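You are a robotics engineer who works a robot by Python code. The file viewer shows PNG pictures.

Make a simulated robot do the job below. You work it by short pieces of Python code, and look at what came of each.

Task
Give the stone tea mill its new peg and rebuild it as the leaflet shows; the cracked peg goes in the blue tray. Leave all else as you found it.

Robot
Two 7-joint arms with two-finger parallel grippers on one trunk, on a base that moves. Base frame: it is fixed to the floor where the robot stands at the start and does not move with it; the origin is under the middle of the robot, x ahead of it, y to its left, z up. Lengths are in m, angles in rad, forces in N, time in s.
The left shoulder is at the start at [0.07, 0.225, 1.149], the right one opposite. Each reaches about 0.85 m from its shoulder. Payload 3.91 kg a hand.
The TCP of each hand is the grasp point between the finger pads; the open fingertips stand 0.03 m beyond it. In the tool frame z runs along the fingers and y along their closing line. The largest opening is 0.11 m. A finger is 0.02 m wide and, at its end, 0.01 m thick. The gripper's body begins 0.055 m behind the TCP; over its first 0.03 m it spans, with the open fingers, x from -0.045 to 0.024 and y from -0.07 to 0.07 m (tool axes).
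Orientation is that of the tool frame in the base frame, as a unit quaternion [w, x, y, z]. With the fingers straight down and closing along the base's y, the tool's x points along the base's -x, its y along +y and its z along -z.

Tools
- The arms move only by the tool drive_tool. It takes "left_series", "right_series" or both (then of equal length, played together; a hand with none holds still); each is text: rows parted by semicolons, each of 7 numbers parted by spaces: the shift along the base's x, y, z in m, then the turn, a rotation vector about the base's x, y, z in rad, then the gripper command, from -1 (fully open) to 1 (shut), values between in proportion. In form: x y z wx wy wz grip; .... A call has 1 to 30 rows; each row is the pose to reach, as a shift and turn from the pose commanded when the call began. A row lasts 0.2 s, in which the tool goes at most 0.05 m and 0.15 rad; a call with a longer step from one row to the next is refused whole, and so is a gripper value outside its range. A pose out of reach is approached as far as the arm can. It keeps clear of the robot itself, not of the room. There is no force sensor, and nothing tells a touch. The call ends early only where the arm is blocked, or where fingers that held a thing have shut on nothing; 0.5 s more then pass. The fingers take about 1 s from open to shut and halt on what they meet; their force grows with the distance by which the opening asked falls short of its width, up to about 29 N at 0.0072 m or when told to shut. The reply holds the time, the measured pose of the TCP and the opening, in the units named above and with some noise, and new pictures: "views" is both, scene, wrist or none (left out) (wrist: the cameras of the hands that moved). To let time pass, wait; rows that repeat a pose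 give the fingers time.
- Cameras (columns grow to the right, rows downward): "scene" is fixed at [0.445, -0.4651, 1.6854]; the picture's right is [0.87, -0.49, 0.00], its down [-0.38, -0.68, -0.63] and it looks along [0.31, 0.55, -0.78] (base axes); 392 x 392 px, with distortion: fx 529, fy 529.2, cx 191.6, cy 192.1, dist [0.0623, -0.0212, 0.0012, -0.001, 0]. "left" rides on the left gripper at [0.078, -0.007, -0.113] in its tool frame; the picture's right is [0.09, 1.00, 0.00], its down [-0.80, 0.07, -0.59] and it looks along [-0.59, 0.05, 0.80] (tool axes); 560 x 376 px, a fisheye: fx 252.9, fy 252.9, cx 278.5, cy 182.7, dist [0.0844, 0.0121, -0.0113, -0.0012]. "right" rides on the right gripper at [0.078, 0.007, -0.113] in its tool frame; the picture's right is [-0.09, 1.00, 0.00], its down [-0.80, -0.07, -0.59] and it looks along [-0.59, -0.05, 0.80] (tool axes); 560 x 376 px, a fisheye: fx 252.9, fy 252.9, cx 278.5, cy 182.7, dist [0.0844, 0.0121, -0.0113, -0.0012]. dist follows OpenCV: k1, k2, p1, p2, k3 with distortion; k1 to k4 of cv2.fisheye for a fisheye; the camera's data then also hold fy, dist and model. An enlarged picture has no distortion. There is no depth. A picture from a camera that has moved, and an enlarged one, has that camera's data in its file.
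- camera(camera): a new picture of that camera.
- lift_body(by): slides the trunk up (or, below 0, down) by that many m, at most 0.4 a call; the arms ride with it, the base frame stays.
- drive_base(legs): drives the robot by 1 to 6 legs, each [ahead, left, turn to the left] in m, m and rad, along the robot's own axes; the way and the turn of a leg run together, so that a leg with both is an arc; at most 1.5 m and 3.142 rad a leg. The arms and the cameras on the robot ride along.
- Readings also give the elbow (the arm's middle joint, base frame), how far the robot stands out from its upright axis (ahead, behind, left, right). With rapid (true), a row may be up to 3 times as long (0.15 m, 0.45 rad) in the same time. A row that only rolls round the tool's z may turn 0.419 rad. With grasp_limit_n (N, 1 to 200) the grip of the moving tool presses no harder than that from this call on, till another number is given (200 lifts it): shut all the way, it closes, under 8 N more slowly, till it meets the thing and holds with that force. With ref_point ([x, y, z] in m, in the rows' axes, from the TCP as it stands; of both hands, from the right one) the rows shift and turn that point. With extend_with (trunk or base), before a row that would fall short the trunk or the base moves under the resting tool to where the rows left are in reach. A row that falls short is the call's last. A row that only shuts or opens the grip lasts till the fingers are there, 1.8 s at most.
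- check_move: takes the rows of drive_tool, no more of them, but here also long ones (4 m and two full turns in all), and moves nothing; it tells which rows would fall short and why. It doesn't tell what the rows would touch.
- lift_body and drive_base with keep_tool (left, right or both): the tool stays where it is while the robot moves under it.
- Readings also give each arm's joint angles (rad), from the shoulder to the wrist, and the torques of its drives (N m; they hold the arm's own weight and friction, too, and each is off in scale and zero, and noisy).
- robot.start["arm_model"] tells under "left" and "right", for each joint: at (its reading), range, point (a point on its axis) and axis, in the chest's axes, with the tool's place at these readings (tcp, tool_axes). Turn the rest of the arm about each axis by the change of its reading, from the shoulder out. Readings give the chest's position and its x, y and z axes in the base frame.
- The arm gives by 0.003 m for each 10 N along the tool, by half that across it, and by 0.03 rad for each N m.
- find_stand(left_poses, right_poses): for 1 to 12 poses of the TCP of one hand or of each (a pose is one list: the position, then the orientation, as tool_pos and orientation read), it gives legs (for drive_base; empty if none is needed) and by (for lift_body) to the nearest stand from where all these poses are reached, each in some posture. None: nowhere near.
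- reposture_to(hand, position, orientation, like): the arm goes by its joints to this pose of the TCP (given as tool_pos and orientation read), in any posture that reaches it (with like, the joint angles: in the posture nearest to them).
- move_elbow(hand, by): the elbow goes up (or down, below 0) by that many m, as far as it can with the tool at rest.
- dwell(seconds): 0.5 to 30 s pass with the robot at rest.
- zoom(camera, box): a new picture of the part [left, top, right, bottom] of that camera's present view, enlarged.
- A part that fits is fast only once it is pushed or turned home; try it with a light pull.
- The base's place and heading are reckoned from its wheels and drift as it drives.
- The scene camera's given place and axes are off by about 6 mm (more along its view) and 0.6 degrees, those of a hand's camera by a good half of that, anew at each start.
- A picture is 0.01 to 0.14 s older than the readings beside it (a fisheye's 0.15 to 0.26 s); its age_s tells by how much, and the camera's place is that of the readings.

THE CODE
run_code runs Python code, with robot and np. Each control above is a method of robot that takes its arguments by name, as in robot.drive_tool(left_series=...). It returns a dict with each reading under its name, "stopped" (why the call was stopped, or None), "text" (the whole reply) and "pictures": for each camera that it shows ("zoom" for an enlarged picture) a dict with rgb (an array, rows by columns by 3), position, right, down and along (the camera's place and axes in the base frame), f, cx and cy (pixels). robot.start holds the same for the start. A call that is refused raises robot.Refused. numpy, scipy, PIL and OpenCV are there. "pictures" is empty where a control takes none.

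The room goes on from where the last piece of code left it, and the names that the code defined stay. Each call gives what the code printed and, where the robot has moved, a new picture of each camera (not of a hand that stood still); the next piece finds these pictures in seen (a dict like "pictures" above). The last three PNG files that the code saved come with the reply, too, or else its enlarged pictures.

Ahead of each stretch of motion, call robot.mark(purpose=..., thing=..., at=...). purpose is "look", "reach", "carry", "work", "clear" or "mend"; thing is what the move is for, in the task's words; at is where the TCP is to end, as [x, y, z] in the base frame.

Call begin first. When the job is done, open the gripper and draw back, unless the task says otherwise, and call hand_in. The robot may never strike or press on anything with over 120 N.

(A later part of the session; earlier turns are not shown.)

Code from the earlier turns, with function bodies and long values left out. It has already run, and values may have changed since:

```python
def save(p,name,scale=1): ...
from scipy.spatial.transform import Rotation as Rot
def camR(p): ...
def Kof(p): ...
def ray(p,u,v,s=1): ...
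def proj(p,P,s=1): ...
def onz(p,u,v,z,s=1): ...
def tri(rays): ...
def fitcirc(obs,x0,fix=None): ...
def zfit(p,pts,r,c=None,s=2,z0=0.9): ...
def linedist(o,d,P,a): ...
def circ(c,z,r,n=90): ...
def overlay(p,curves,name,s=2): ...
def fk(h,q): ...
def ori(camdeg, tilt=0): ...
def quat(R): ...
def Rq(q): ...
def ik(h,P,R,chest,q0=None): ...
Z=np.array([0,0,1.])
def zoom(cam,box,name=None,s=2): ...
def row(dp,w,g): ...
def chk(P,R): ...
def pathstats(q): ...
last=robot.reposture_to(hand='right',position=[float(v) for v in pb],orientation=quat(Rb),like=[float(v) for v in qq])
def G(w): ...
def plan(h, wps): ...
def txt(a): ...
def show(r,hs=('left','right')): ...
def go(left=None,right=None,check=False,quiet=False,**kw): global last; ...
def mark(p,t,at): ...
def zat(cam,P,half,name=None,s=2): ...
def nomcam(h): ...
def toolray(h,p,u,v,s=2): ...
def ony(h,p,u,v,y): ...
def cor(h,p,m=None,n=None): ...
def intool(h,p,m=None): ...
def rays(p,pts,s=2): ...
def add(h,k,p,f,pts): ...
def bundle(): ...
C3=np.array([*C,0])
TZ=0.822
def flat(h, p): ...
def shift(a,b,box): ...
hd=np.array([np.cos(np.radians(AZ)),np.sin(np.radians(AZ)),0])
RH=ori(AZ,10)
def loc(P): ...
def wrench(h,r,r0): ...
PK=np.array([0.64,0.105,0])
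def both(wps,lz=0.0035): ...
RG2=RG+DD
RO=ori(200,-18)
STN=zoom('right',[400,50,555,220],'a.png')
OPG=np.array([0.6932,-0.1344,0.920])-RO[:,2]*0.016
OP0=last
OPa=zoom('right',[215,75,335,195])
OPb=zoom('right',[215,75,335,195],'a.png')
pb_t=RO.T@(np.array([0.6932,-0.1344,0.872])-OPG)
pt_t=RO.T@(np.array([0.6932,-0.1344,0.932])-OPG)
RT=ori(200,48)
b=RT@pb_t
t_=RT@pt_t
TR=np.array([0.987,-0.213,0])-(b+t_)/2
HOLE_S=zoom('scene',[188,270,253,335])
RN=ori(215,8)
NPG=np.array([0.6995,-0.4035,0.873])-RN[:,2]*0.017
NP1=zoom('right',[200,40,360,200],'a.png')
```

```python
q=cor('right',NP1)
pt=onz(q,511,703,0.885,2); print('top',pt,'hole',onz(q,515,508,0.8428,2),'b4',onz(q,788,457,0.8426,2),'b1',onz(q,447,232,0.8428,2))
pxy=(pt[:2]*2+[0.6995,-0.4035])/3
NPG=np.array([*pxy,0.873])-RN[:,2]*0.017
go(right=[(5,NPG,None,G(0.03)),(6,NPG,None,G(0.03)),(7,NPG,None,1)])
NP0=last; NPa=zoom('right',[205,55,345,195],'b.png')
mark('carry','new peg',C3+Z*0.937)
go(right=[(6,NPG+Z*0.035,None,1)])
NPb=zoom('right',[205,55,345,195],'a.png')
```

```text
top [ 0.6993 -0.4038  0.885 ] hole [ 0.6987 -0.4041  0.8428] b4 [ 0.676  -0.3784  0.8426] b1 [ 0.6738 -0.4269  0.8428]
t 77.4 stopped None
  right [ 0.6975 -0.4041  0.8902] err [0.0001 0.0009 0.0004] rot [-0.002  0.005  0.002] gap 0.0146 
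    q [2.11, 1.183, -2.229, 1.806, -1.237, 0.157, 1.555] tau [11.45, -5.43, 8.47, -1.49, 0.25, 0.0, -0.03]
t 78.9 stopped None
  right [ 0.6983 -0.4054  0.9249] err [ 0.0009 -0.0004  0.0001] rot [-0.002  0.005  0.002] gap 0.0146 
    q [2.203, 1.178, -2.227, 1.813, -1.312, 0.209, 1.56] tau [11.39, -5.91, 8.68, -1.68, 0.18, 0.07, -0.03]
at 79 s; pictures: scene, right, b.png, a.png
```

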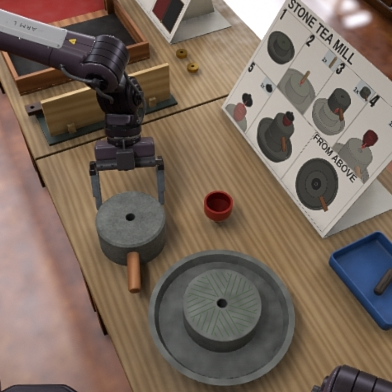

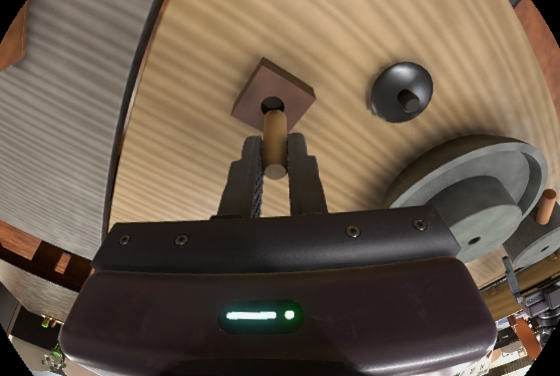

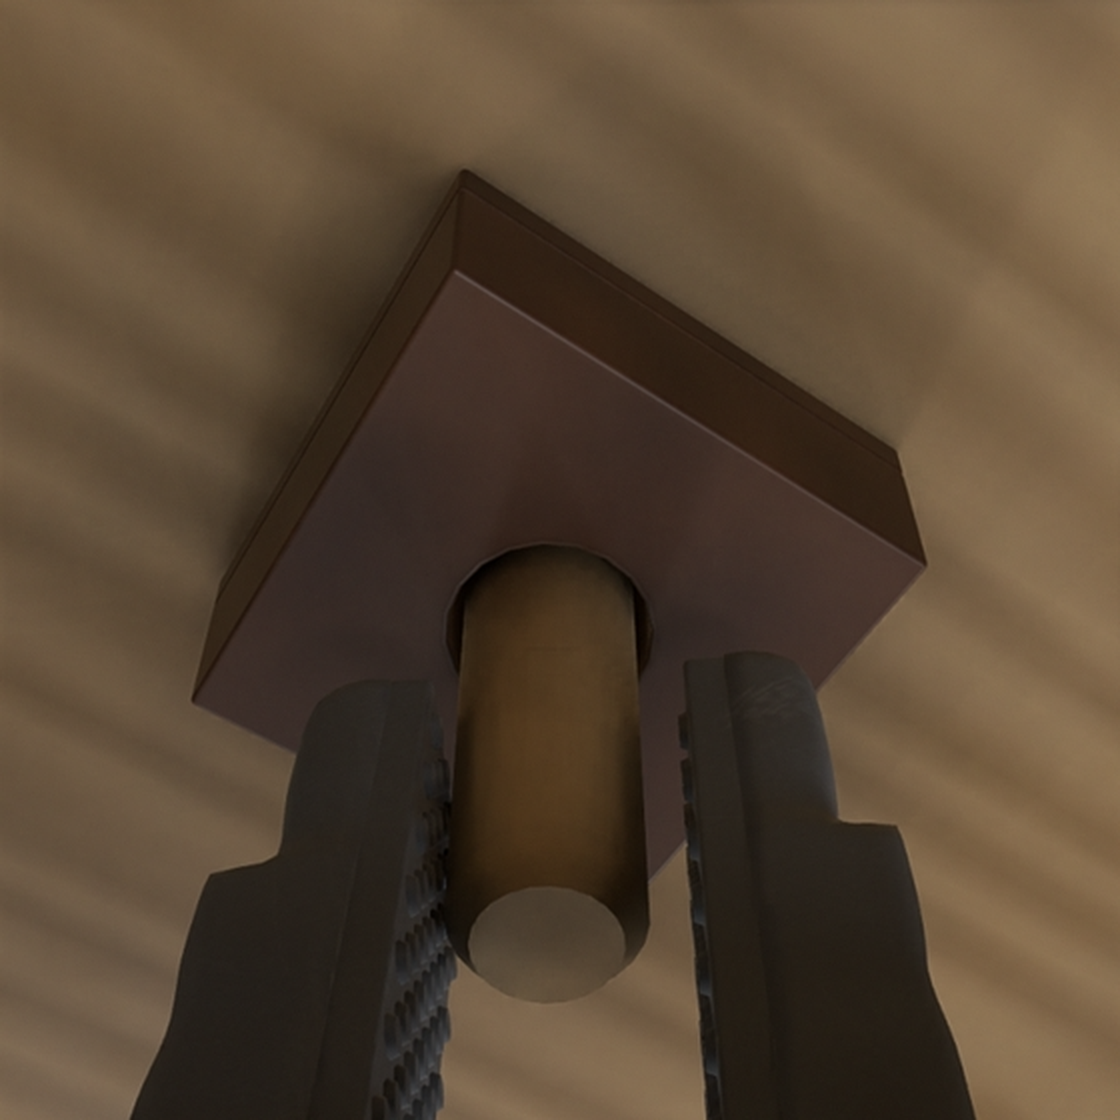

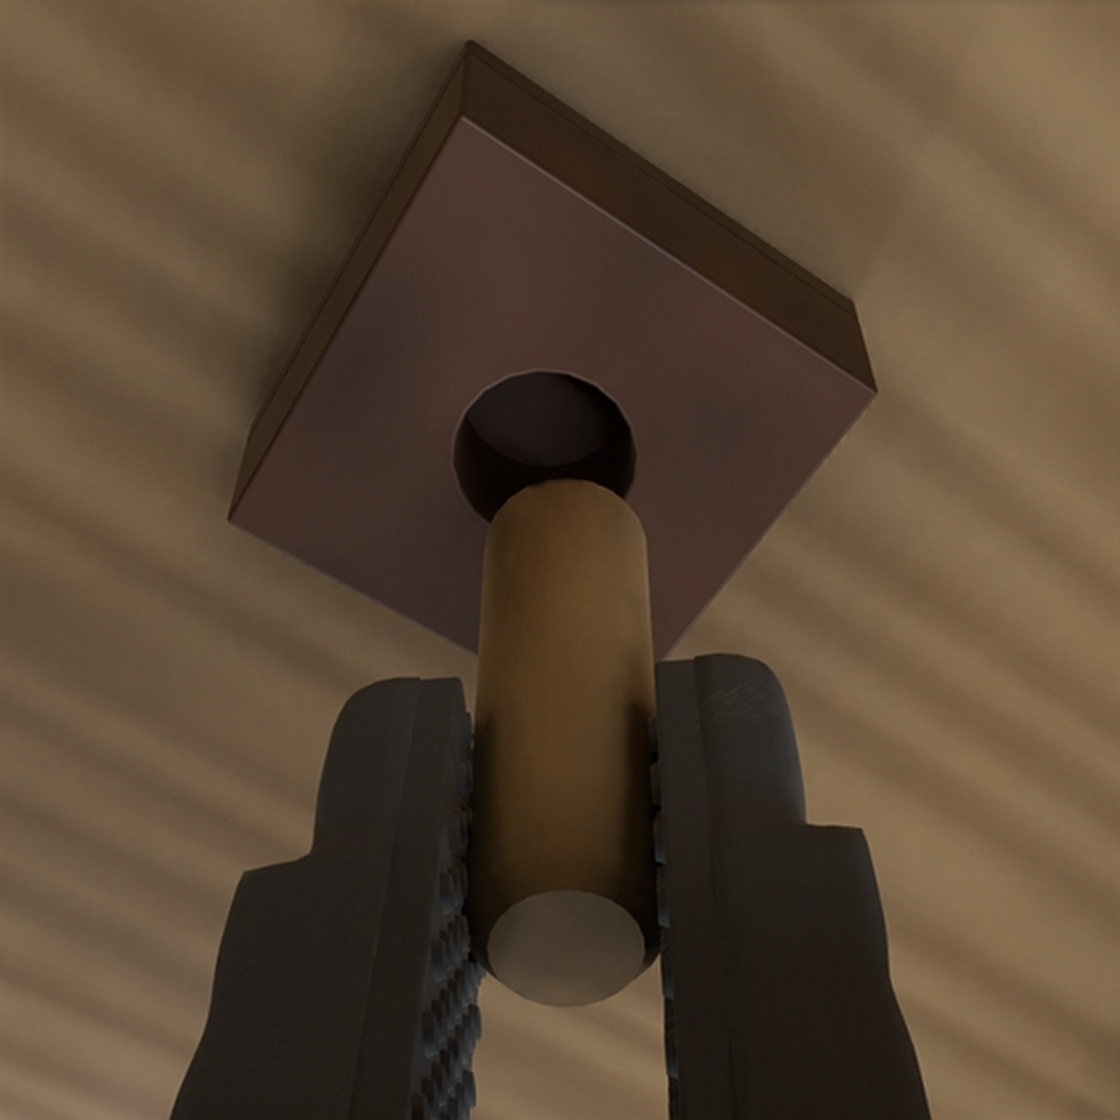

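```python
def attool(h,p,R):  # picture with origin at the TCP, base axes for tool orientation R
    q=intool(h,p)
    for k in ('position','right','down','along'): q[k]=R@q[k]
    return q
q=attool('right',NPb,RN)
xt,e=fitcirc([(q,[(488,945),(510,906),(566,889),(622,905),(645,945),(625,987),(566,1006),(508,987)],2)],[0,0,-.005,.006],{2:0.885-NPG[2]}); print('top',xt,e)
print('bottom',zfit(q,[(566,479),(525,488),(610,491)],0.008,c=xt[:2],z0=-0.06),zfit(q,[(566,479)],0.006,c=xt[:2],z0=-0.06))
HOLE=np.array([0.6932,-0.1345])
NPI=np.array([*(HOLE-xt[:2]),0.932-xt[2]]); print(NPI)
mark('carry','new peg',NPI)
go(right=[(5,[0.695,-0.30,0.983],None,1),(10,NPI+[0,-0.008,0.047],None,1),(14,NPI+Z*0.032,None,1),(15,NPI+Z*0.032,None,1)])
NPc=zoom('right',[185,15,365,195],'a.png'); NPd=zoom('right',[240,70,310,140],'b.png')
```

```text
top [ 0.0017  0.0012 -0.0048  0.006 ] 4.488243916202488e-05
bottom [np.float64(-0.0621), np.float64(-0.0623), np.float64(-0.0619)] [np.float64(-0.0658)]
[ 0.6915 -0.1357  0.9368]
t 82.6 stopped None
  right [ 0.6912 -0.1365  0.9699] err [-0.0003 -0.0008  0.0011] rot [-0.002  0.005  0.002] gap 0.0146 
    q [2.135, 0.534, -1.976, 1.904, -1.208, 0.325, 2.325] tau [14.68, -0.17, 7.63, -3.01, 0.09, -0.09, -0.08]
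at 83 s; pictures: scene, right, a.png, b.png
```

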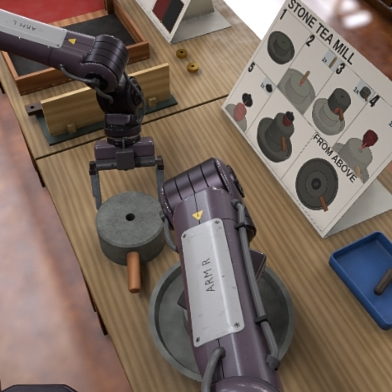

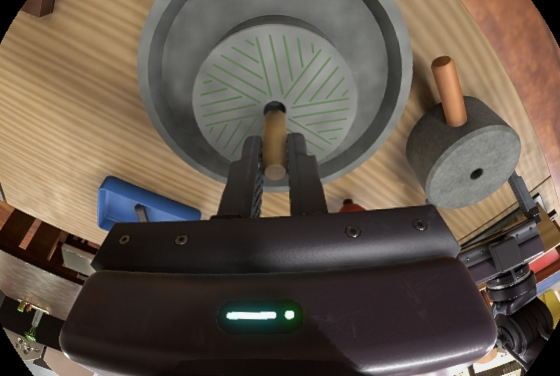

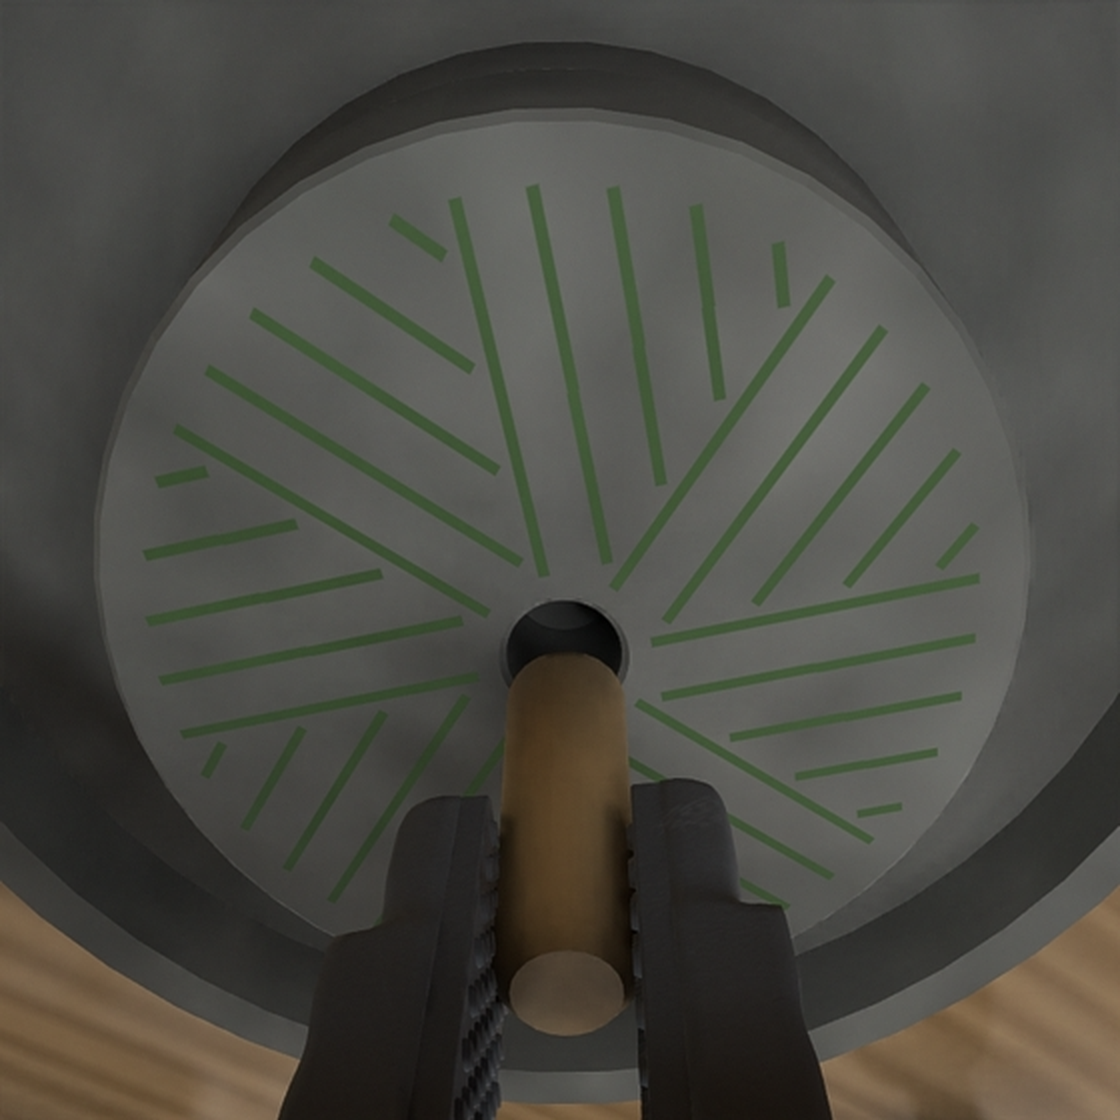

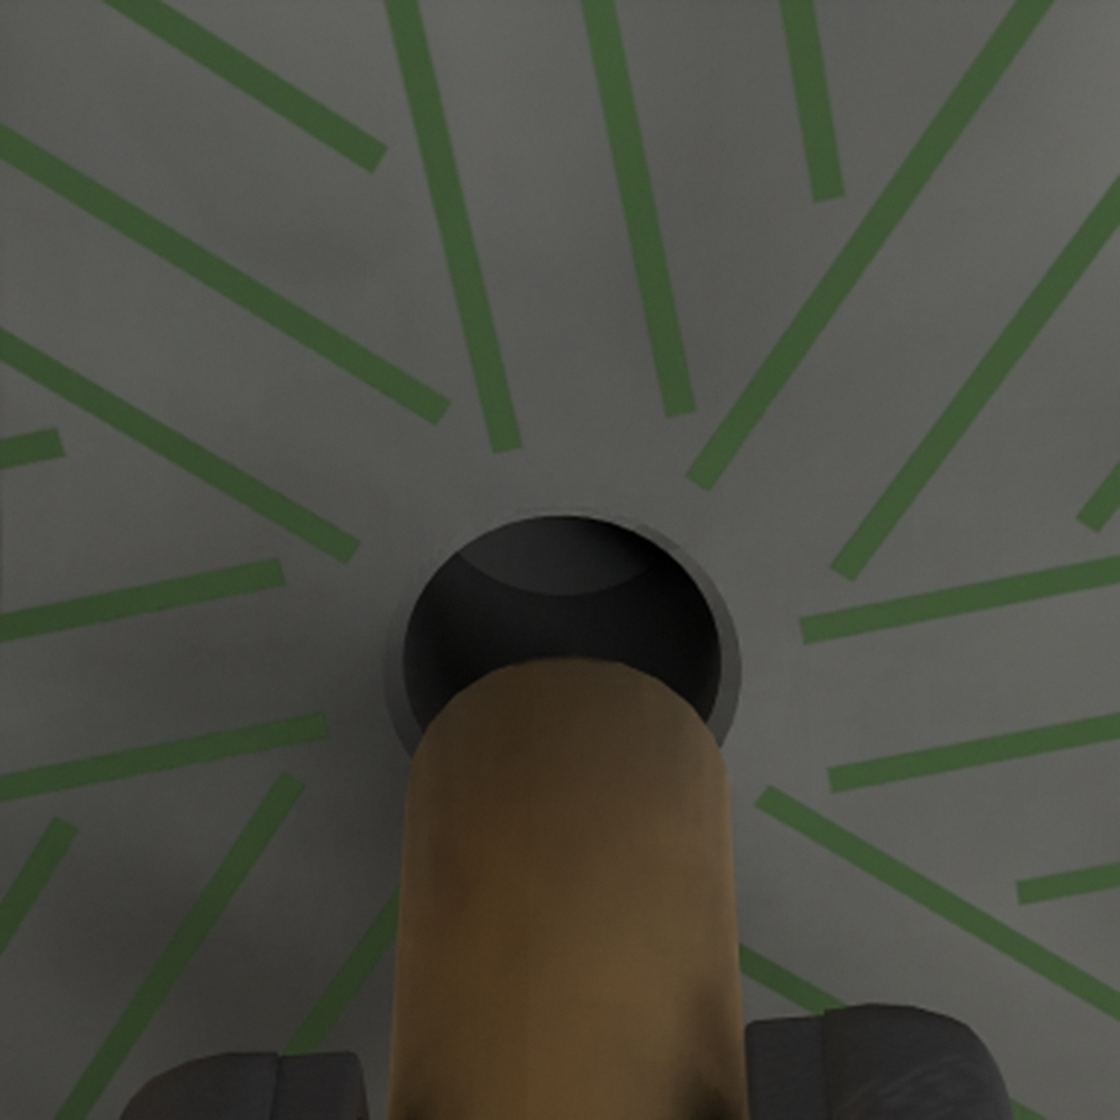

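```python
q=attool('right',NPc,RN); qd=attool('right',NPd,RN)
x,e=fitcirc([(q,[(94,555),(125,385),(200,263),(300,184),(430,127),(560,108),(690,128),(810,185),(920,275),(1000,410),(1030,555),(1005,720),(920,862),(120,720),(215,865)],2)],[0,0,-.074,.065],{3:.0648}); print(x,e)
zt=x[2]+0.0012
xh,e=fitcirc([(qd,[(403,660),(430,580),(490,531),(562,516),(635,531),(695,582),(721,660)],2)],[0,0,zt,.008],{2:zt-0.001}); print('hole',xh,e,'peg',xt[:2])
for z in (0.02,0.022,0.024,0.026): print(z,np.linalg.norm(onz(qd,562,596,zt-z,2)[:2]-xh[:2]))
```

```text
[ 0.0025  0.001  -0.0737  0.0648] 0.000999349500897903
hole [ 0.0007  0.0002 -0.0735  0.0081] 4.578640933079747e-05 peg [0.0017 0.0012]
0.02 0.006013338949599632
0.022 0.007046001848468381
0.024 0.008078668008267518
0.026 0.009111336320229192
at 83 s; pictures: none, as the robot has not moved
```

```python
NF=last
NPI=NPI+[-0.0004,-0.0006,0]
mark('work','new peg',NPI)
go(right=[(4,NPI+Z*0.02,None,1),(10,NPI-Z*0.002,None,1),(11,NPI-Z*0.002,None,1)])
print(wrench('right',last,NF))
NPe=zoom('right',[185,15,365,195],'a.png'); print(shift(NPc,NPe,(248,465,320,525)))
```

```text
t 85.0 stopped None
  right [ 0.6917 -0.1358  0.9365] err [0.0006 0.0005 0.0017] rot [ 0.    -0.001  0.002] gap 0.0146 
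    q [2.08, 0.525, -2.018, 1.913, -1.15, 0.253, 2.335] tau [12.82, 0.22, 6.76, -1.6, -0.13, 0.35, -0.06]
(array([-2.5,  2.4,  2.7]), array([-0.06, -0.39, -0.  ]))
(array([0.1087, 0.0744], dtype=float32), 0.941)
at 85 s; pictures: scene, right, a.png
```

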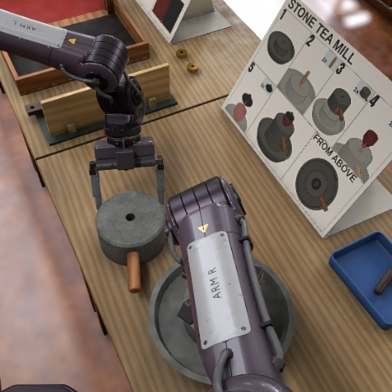

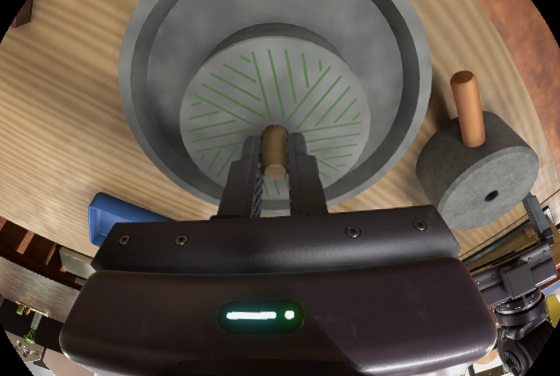

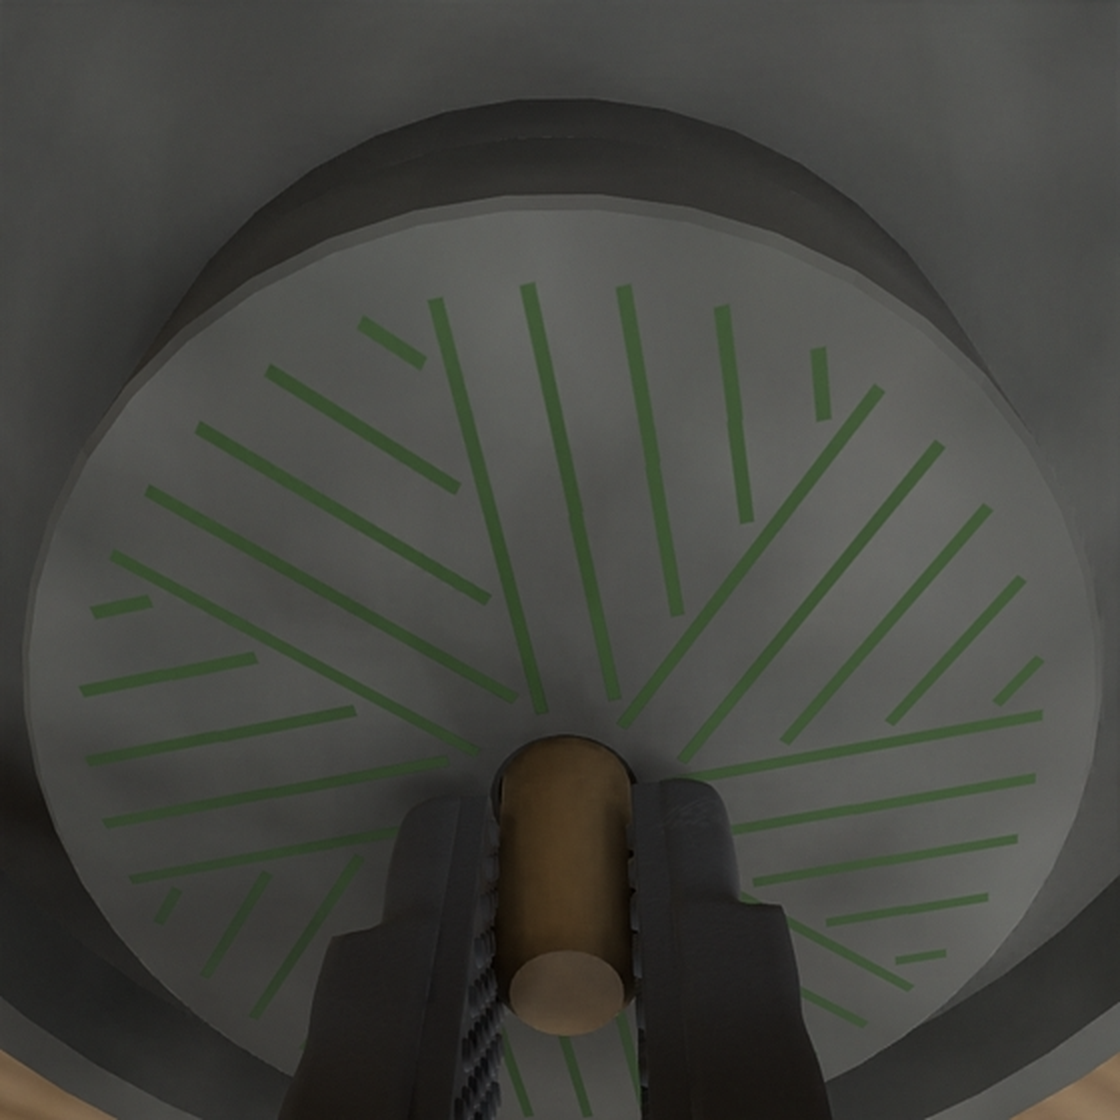

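```python
go(right=[(3,NPI-Z*0.011,None,1),(4,NPI-Z*0.011,None,1)]); print(wrench('right',last,NF))
NPf=zoom('right',[185,15,365,195]); print('peg in hand',shift(NPe,NPf,(248,465,320,525)),'stone',shift(NPe,NPf,(200,290,360,360)))
go(right=[(3,NPI+Z*0.002,None,1),(4,NPI+Z*0.002,None,1)]); print(wrench('right',last,NF))
NPg=zoom('right',[185,15,365,195],'a.png'); print('peg in hand',shift(NPe,NPg,(248,465,320,525)),'stone',shift(NPe,NPg,(200,290,360,360)), '1 mm up =',np.diff(proj(NPg,[C3+Z*0.897,C3+Z*0.896]),axis=0))
```

```text
t 85.9 stopped None
  right [ 0.6917 -0.1365  0.9348] err [ 0.0006 -0.0002  0.009 ] rot [ 0.003 -0.004  0.004] gap 0.0146 
    q [2.07, 0.529, -2.019, 1.906, -1.145, 0.246, 2.328] tau [6.38, -0.81, 1.77, -0.65, -0.48, 0.1, -0.06]
(array([-0.6, -0.5, 20.1]), array([-0.08, -0.22,  0.01]))
peg in hand (array([0.004 , 0.0439], dtype=float32), 0.996) stone (array([1.4138, 4.1681], dtype=float32), 0.968)
t 86.9 stopped None
  right [ 0.6898 -0.136   0.9389] err [-0.0013  0.0003  0.0001] rot [0.002 0.002 0.002] gap 0.0146 
    q [2.079, 0.532, -2.009, 1.913, -1.159, 0.255, 2.334] tau [14.12, -0.18, 7.18, -2.01, -0.53, 0.32, -0.05]
(array([-2.6,  2.4, -0.4]), array([-0.13,  0.06,  0.05]))
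peg in hand (array([0.0461, 0.0143], dtype=float32), 0.995) stone (array([ 1.5282, -0.8246], dtype=float32), 0.974) 1 mm up = [[-0.0346 -2.2543]]
at 87 s; pictures: scene, a.png
```

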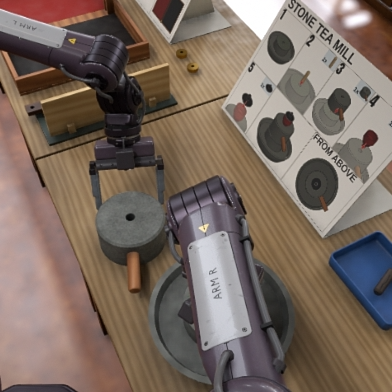

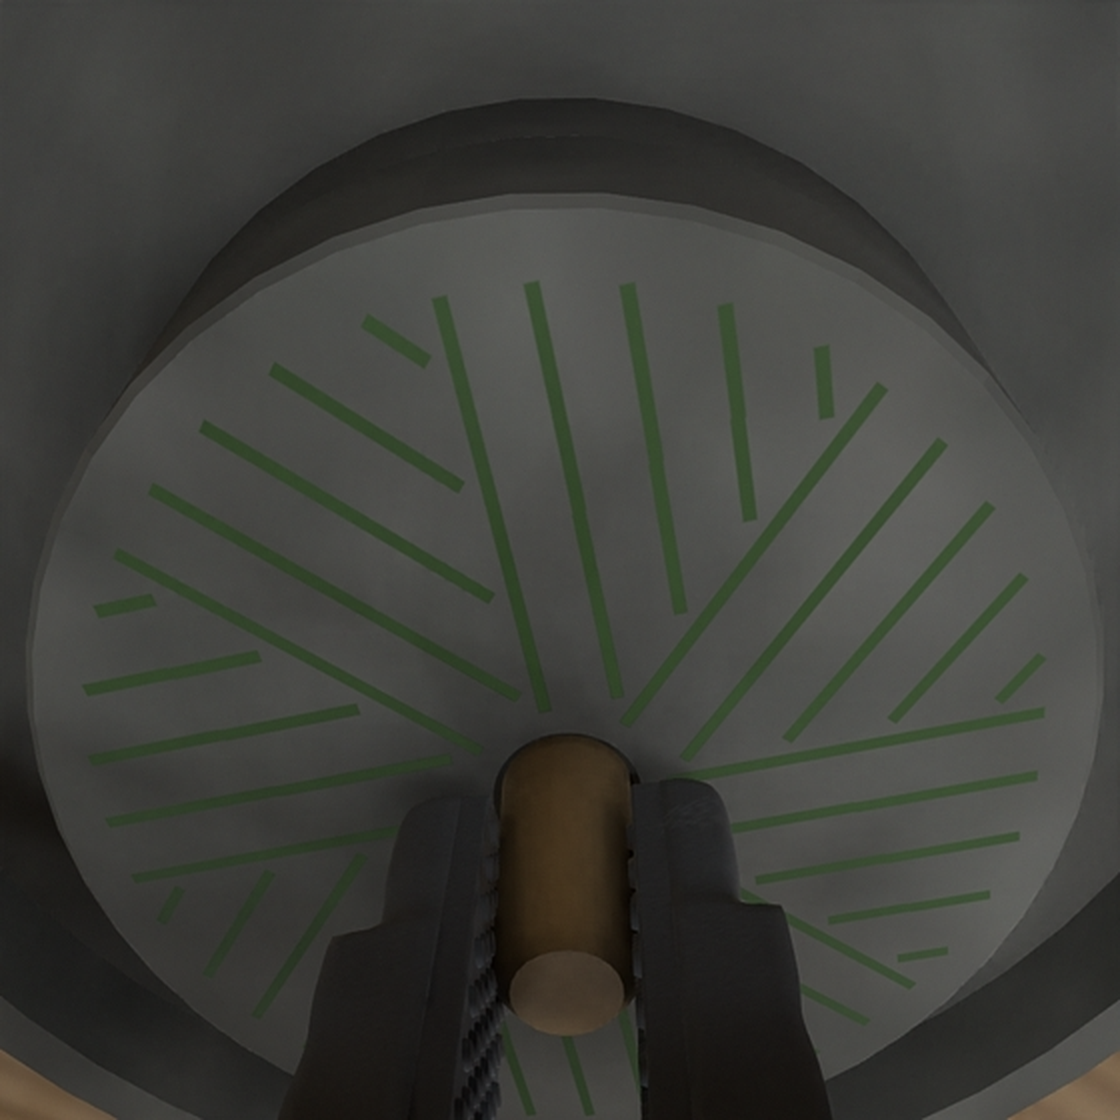

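```python
from scipy.ndimage import map_coordinates, gaussian_filter
from scipy.optimize import minimize
NPh=zoom('right',[185,15,365,195])
def green(p):
    a=p['rgb'].astype(float); return gaussian_filter(np.clip((a[...,1]-(a[...,0]+a[...,2])/2)/(a.sum(2)/3+5),0,0.35),1.0)
# pattern taken from the unobstructed view NPc, in plane coordinates about the hole
def planepts(q,z,c,mask):
    v,u=np.nonzero(mask); o,d=rays(q,np.c_[u,v],1); return (o+d*((z-o[2])/d[:,2])[:,None])[:,:2]-c
qc_=attool('right',NPc,RN); g=green(NPc); PAT=planepts(qc_,-0.0725,xh[:2],g>0.15)[::3]
def fitpat(q,x0):
    g=green(q)
    for sg in (4,1.5,0.5):
        gg=gaussian_filter(g,sg)
        def f(x):
            x=x*1e-3; R=Rot.from_rotvec(x[3:]*10).as_matrix(); P=np.c_[PAT,np.zeros(len(PAT))]@R.T+x[:3]; uv=proj(q,P)
            return -map_coordinates(gg,[uv[:,1],uv[:,0]],order=1).mean()*100
        o=minimize(f,x0,method='BFGS',options=dict(eps=0.02,maxiter=60)); x0=o.x
    return x0,o.fun
for n,p,R,x0 in (('c',NPc,RN,[.7,.2,-72.5]),('e 3N',NPe,RN,[1.7,1.2,-39.5]),('f 20N',NPf,RN,[1.7,1.2,-38]),('g',NPg,RN,[1.7,1.2,-40]),('now',NPh,RN,[1.7,1.2,-41]),('old seated',OPa,RO,[-4.8,-1.5,-37.5]),('old up',OPb,RO,[-4.8,-1.5,-84])):
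    print(n,fitpat(attool('right',p,R),np.r_[x0,0,0,0.]))
def fitedge(q,x0,r,sign=1):
    g=gaussian_filter(q['rgb'].astype(float).mean(2),0.7); t=np.linspace(0,2*np.pi,120,endpoint=False); u=np.c_[np.cos(t),np.sin(t),0*t]
    def f(x):
        a,b=[proj(q,x*1e-3+u*(r+d)) for d in (-1.5e-4,1.5e-4)]
        return -np.sqrt(np.abs(map_coordinates(g,a.T[::-1],order=1)-map_coordinates(g,b.T[::-1],order=1))+0.5).mean()
    o=minimize(f,x0,method='Nelder-Mead',options=dict(initial_simplex=np.array([x0]+[x0+0.3*e for e in np.eye(3)]))); return o.x,o.fun
qo=attool('right',OPb,RO)
xo,e=fitcirc([(qo,[(465,848),(492,782),(560,754),(627,781),(654,846),(627,912),(560,940),(492,913)],2)],[0,0,0,.006],{3:.006}); print('old top',xo,e,fitedge(qo,xo[:3]*1e3,.006))
print('new top',fitedge(attool('right',NPb,RN),xt[:3]*1e3,.006))
```

```text
c (array([  0.6603,   0.1446, -72.5237,   0.0025,  -0.0019,  -0.0097]), np.float64(-26.29140399747597))
e 3N (array([  1.3863,   0.7632, -39.4254,  -0.1043,   0.2288,  -0.0998]), np.float64(-24.362304347249434))
f 20N (array([  1.228 ,   1.0154, -37.7152,  -0.4118,   0.5918,  -0.1125]), np.float64(-24.25178973691217))
g (array([  1.1554,   1.0447, -39.7307,  -0.3364,   0.0771,  -0.0938]), np.float64(-24.604155344121608))
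now (array([  1.1619,   1.0476, -39.7335,  -0.3857,   0.0913,  -0.1059]), np.float64(-24.40074108492403))
old seated (array([ -5.1041,  -1.5718, -37.7334,  -0.0282,   0.0358,  -0.0229]), np.float64(-16.893938093843342))
old up (array([ -3.9099,  -2.6059, -83.6976,  -0.0441,   0.0839,  -0.1829]), np.float64(-21.177163383451855))
old top [-0.0043 -0.0016 -0.006   0.006 ] 6.965040603582918e-05 (array([-4.3464, -1.6625, -5.9081]), np.float64(-2.804090705390876))
new top (array([ 2.2586,  1.4927, -5.4418]), np.float64(-4.428153044052736))
at 87 s; pictures: 208_zoom.png
```

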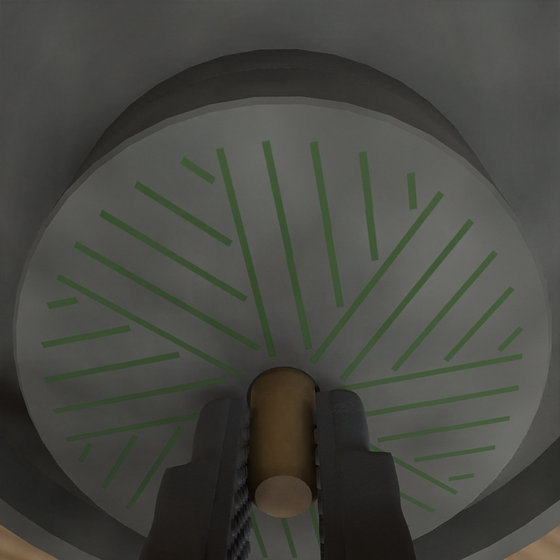

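```python
def pegdepth():
    p=zoom('right',[185,15,365,195]); x,_=fitpat(attool('right',p,RN),np.r_[1.2,1.0,-(last['right_tool_pos'][2]-0.8974)*1e3,0,0,0.]); print('  plane',x[:3],'stands out',round(-x[2]-5.44,2),'slip',shift(NPe,p,(248,465,320,525))[0],'force',wrench('right',last,NF)[0]); return p
last=robot.dwell(seconds=1.0); show(last,['right']); p=pegdepth()
```

```text
t 87.9 stopped None
  right [ 0.6898 -0.136   0.939 ] err [-0.0013  0.0003  0.0002] rot [0.002 0.002 0.002] gap 0.0146 
    q [2.079, 0.531, -2.009, 1.913, -1.159, 0.255, 2.334] tau [14.1, -0.07, 7.03, -1.92, -0.58, 0.42, -0.03]
  plane [  1.2674   0.9664 -41.631 ] stands out 36.19 slip [ 0.0221 -0.0096] force [-3.1  2.6 -0.4]
at 88 s; pictures: scene, 210_zoom.png
```

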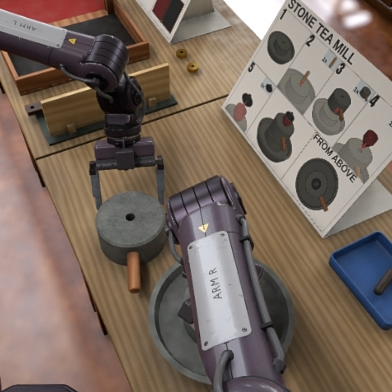

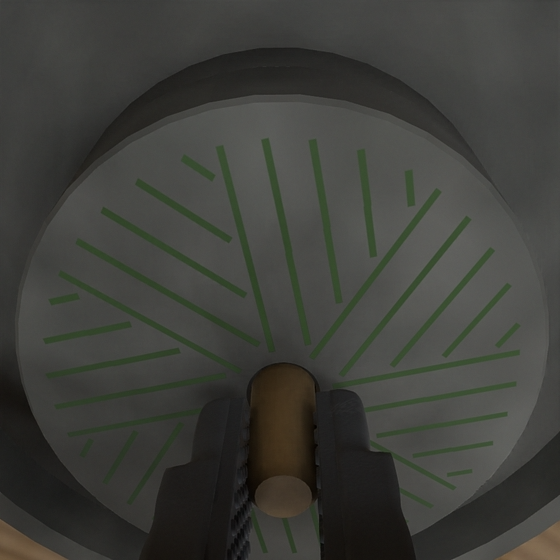

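```python
go(right=[(4,NPI+Z*0.024,None,1),(10,NPI-Z*0.002,None,1),(13,NPI-Z*0.017,None,1),(16,NPI-Z*0.017,None,1)]); p=pegdepth()
go(right=[(3,NPI-Z*0.003,None,1),(5,NPI-Z*0.0008,None,1),(7,NPI-Z*0.0008,None,1)]); p=pegdepth()
```

```text
t 91.1 stopped None
  right [ 0.6912 -0.1361  0.9317] err [0.0001 0.0002 0.0119] rot [ 0.004 -0.006  0.002] gap 0.0147 
    q [2.059, 0.529, -2.019, 1.906, -1.14, 0.232, 2.327] tau [5.0, -1.68, 0.01, -0.22, -0.61, 0.44, -0.04]
  plane [  1.024    0.7372 -34.8594] stands out 29.42 slip [0.2811 9.7201] force [ 0.1 -0.5 24.5]
t 92.6 stopped None
  right [ 0.6909 -0.1357  0.9368] err [-0.0002  0.0006  0.0008] rot [ 0.    -0.001  0.   ] gap 0.0147 
    q [2.07, 0.532, -2.007, 1.911, -1.157, 0.246, 2.332] tau [14.75, 0.39, 7.44, -2.09, -0.45, 0.24, -0.01]
  plane [  1.0942   1.0146 -39.3269] stands out 33.89 slip [0.1861 9.6884] force [-3.5  2.5 -1.6]
at 93 s; pictures: scene, 214_zoom.png, 217_zoom.png
```

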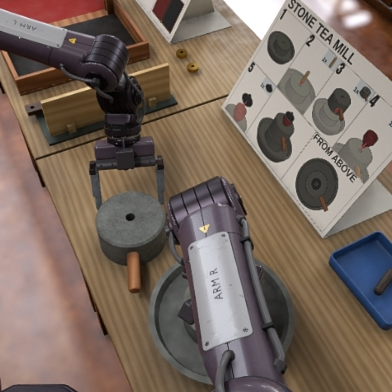

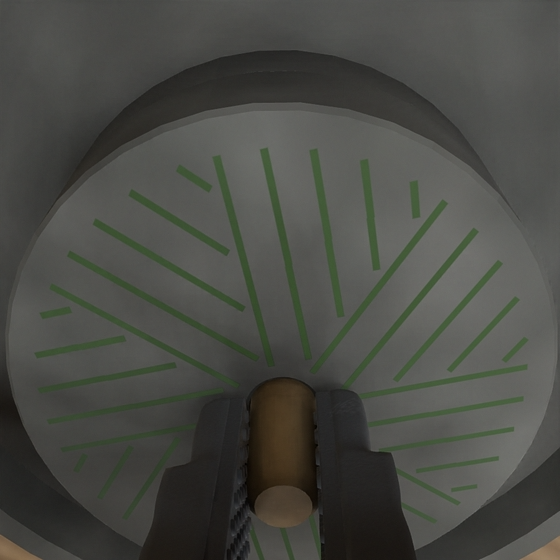

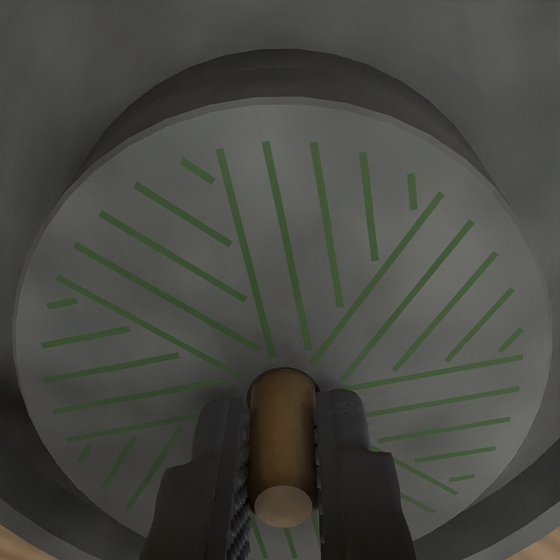

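```python
SEAT=NPI-Z*0.0053
go(right=[(4,SEAT+Z*0.026,None,1),(9,SEAT,None,1),(11,SEAT-Z*0.0085,None,1),(14,SEAT-Z*0.0085,None,1)]); p=pegdepth()
sl=(shift(NPe,p,(248,465,320,525))[0][1]-9.7)/3.9e3; SEAT=SEAT-Z*max(0,sl)
go(right=[(2,SEAT-Z*0.001,None,1),(4,SEAT+Z*0.0013,None,1),(7,SEAT+Z*0.0013,None,1)]); p=pegdepth()
```

```text
t 95.5 stopped None
  right [ 0.6905 -0.1374  0.9317] err [-0.0006 -0.0011  0.0087] rot [ 0.002 -0.     0.004] gap 0.0147 
    q [2.061, 0.525, -2.018, 1.902, -1.147, 0.239, 2.325] tau [7.0, -2.16, 2.02, -1.19, -0.08, 0.01, -0.09]
  plane [  1.3683   1.2299 -34.8922] stands out 29.45 slip [0.1624 9.3114] force [ 2.9 -1.2 20.3]
t 97.0 stopped None
  right [ 0.6917 -0.1367  0.934 ] err [ 0.0006 -0.0004  0.0012] rot [-0.003  0.004  0.002] gap 0.0147 
    q [2.065, 0.525, -2.011, 1.904, -1.155, 0.246, 2.33] tau [14.54, -0.6, 7.91, -2.61, 0.13, -0.13, -0.05]
  plane [  1.0937   0.9997 -36.6488] stands out 31.21 slip [0.212  9.2655] force [0.5 1.3 0.1]
at 97 s; pictures: scene, right, 221_zoom.png, 224_zoom.png
```

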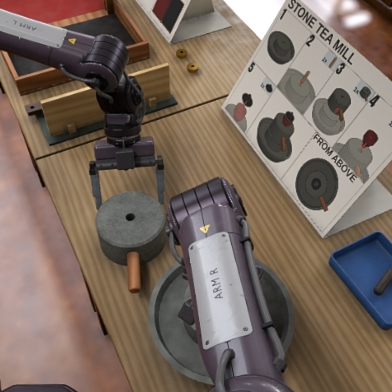

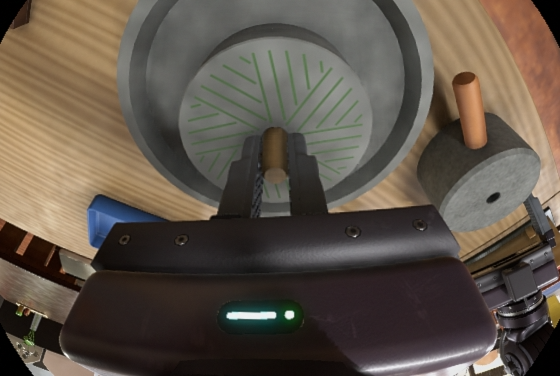

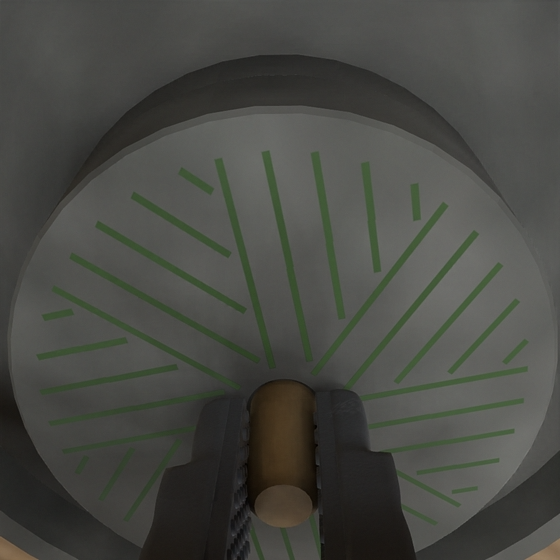

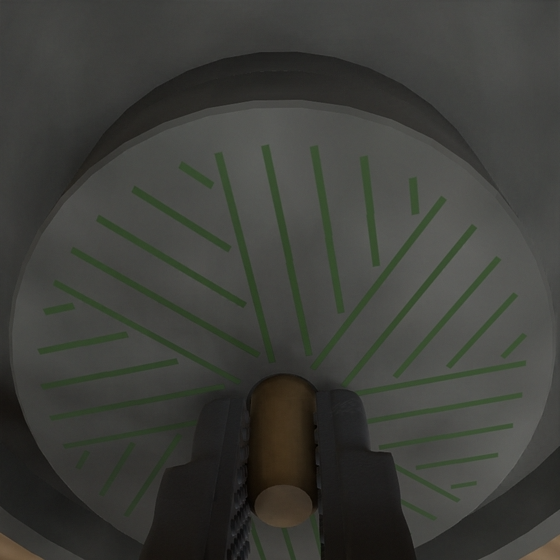

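```python
STN2=zoom('right',[400,55,555,240],'c.png')
print('stone hole',onz(cor('right',STN),520,732,TZ+0.067,2),'planned',PK)
go(right=[(2,SEAT-Z*0.005,None,1),(4,SEAT-Z*0.0015,None,1),(5,SEAT-Z*0.0015,None,G(0.04))]); p=pegdepth()
mark('reach','upper stone of the mill',RG2)
go(right=[(4,SEAT+Z*0.05,None,G(0.045)),(11,RG2+hd*0.008+Z*0.075,ori(244,10),G(0.045)),(17,RG2+hd*0.001,RH,G(0.04)),(18,RG2+hd*0.001,RH,G(0.04))])
FREE3=last
R14=zoom('right',[180,30,380,230],'b.png'); L14=zoom('left',[160,30,400,250],'a.png')
```

```text
stone hole [0.6373 0.0999 0.889 ] planned [0.64  0.105 0.   ]
t 98.5 stopped None
  right [ 0.6924 -0.1357  0.9306] err [0.0013 0.0006 0.0006] rot [-0.001  0.003  0.004] gap 0.0399 
    q [2.058, 0.522, -2.012, 1.901, -1.155, 0.243, 2.328] tau [14.59, 0.0, 7.85, -2.38, 0.23, -0.19, -0.01]
  plane [  0.6689   0.4793 -34.4479] stands out 29.01 slip [0.5986 9.7151] force [-0.6  1.7  0.3]
t 102.2 stopped None
  right [0.6074 0.0283 0.8681] err [-0.0001  0.0002  0.0001] rot [-0.001  0.001 -0.002] gap 0.0417 
    q [1.937, 0.077, -1.986, 1.855, -0.956, 0.145, 2.192] tau [13.74, 2.72, 7.49, -2.05, 0.25, -0.21, 0.0]
at 102 s; pictures: scene, right, c.png, b.png, a.png
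```

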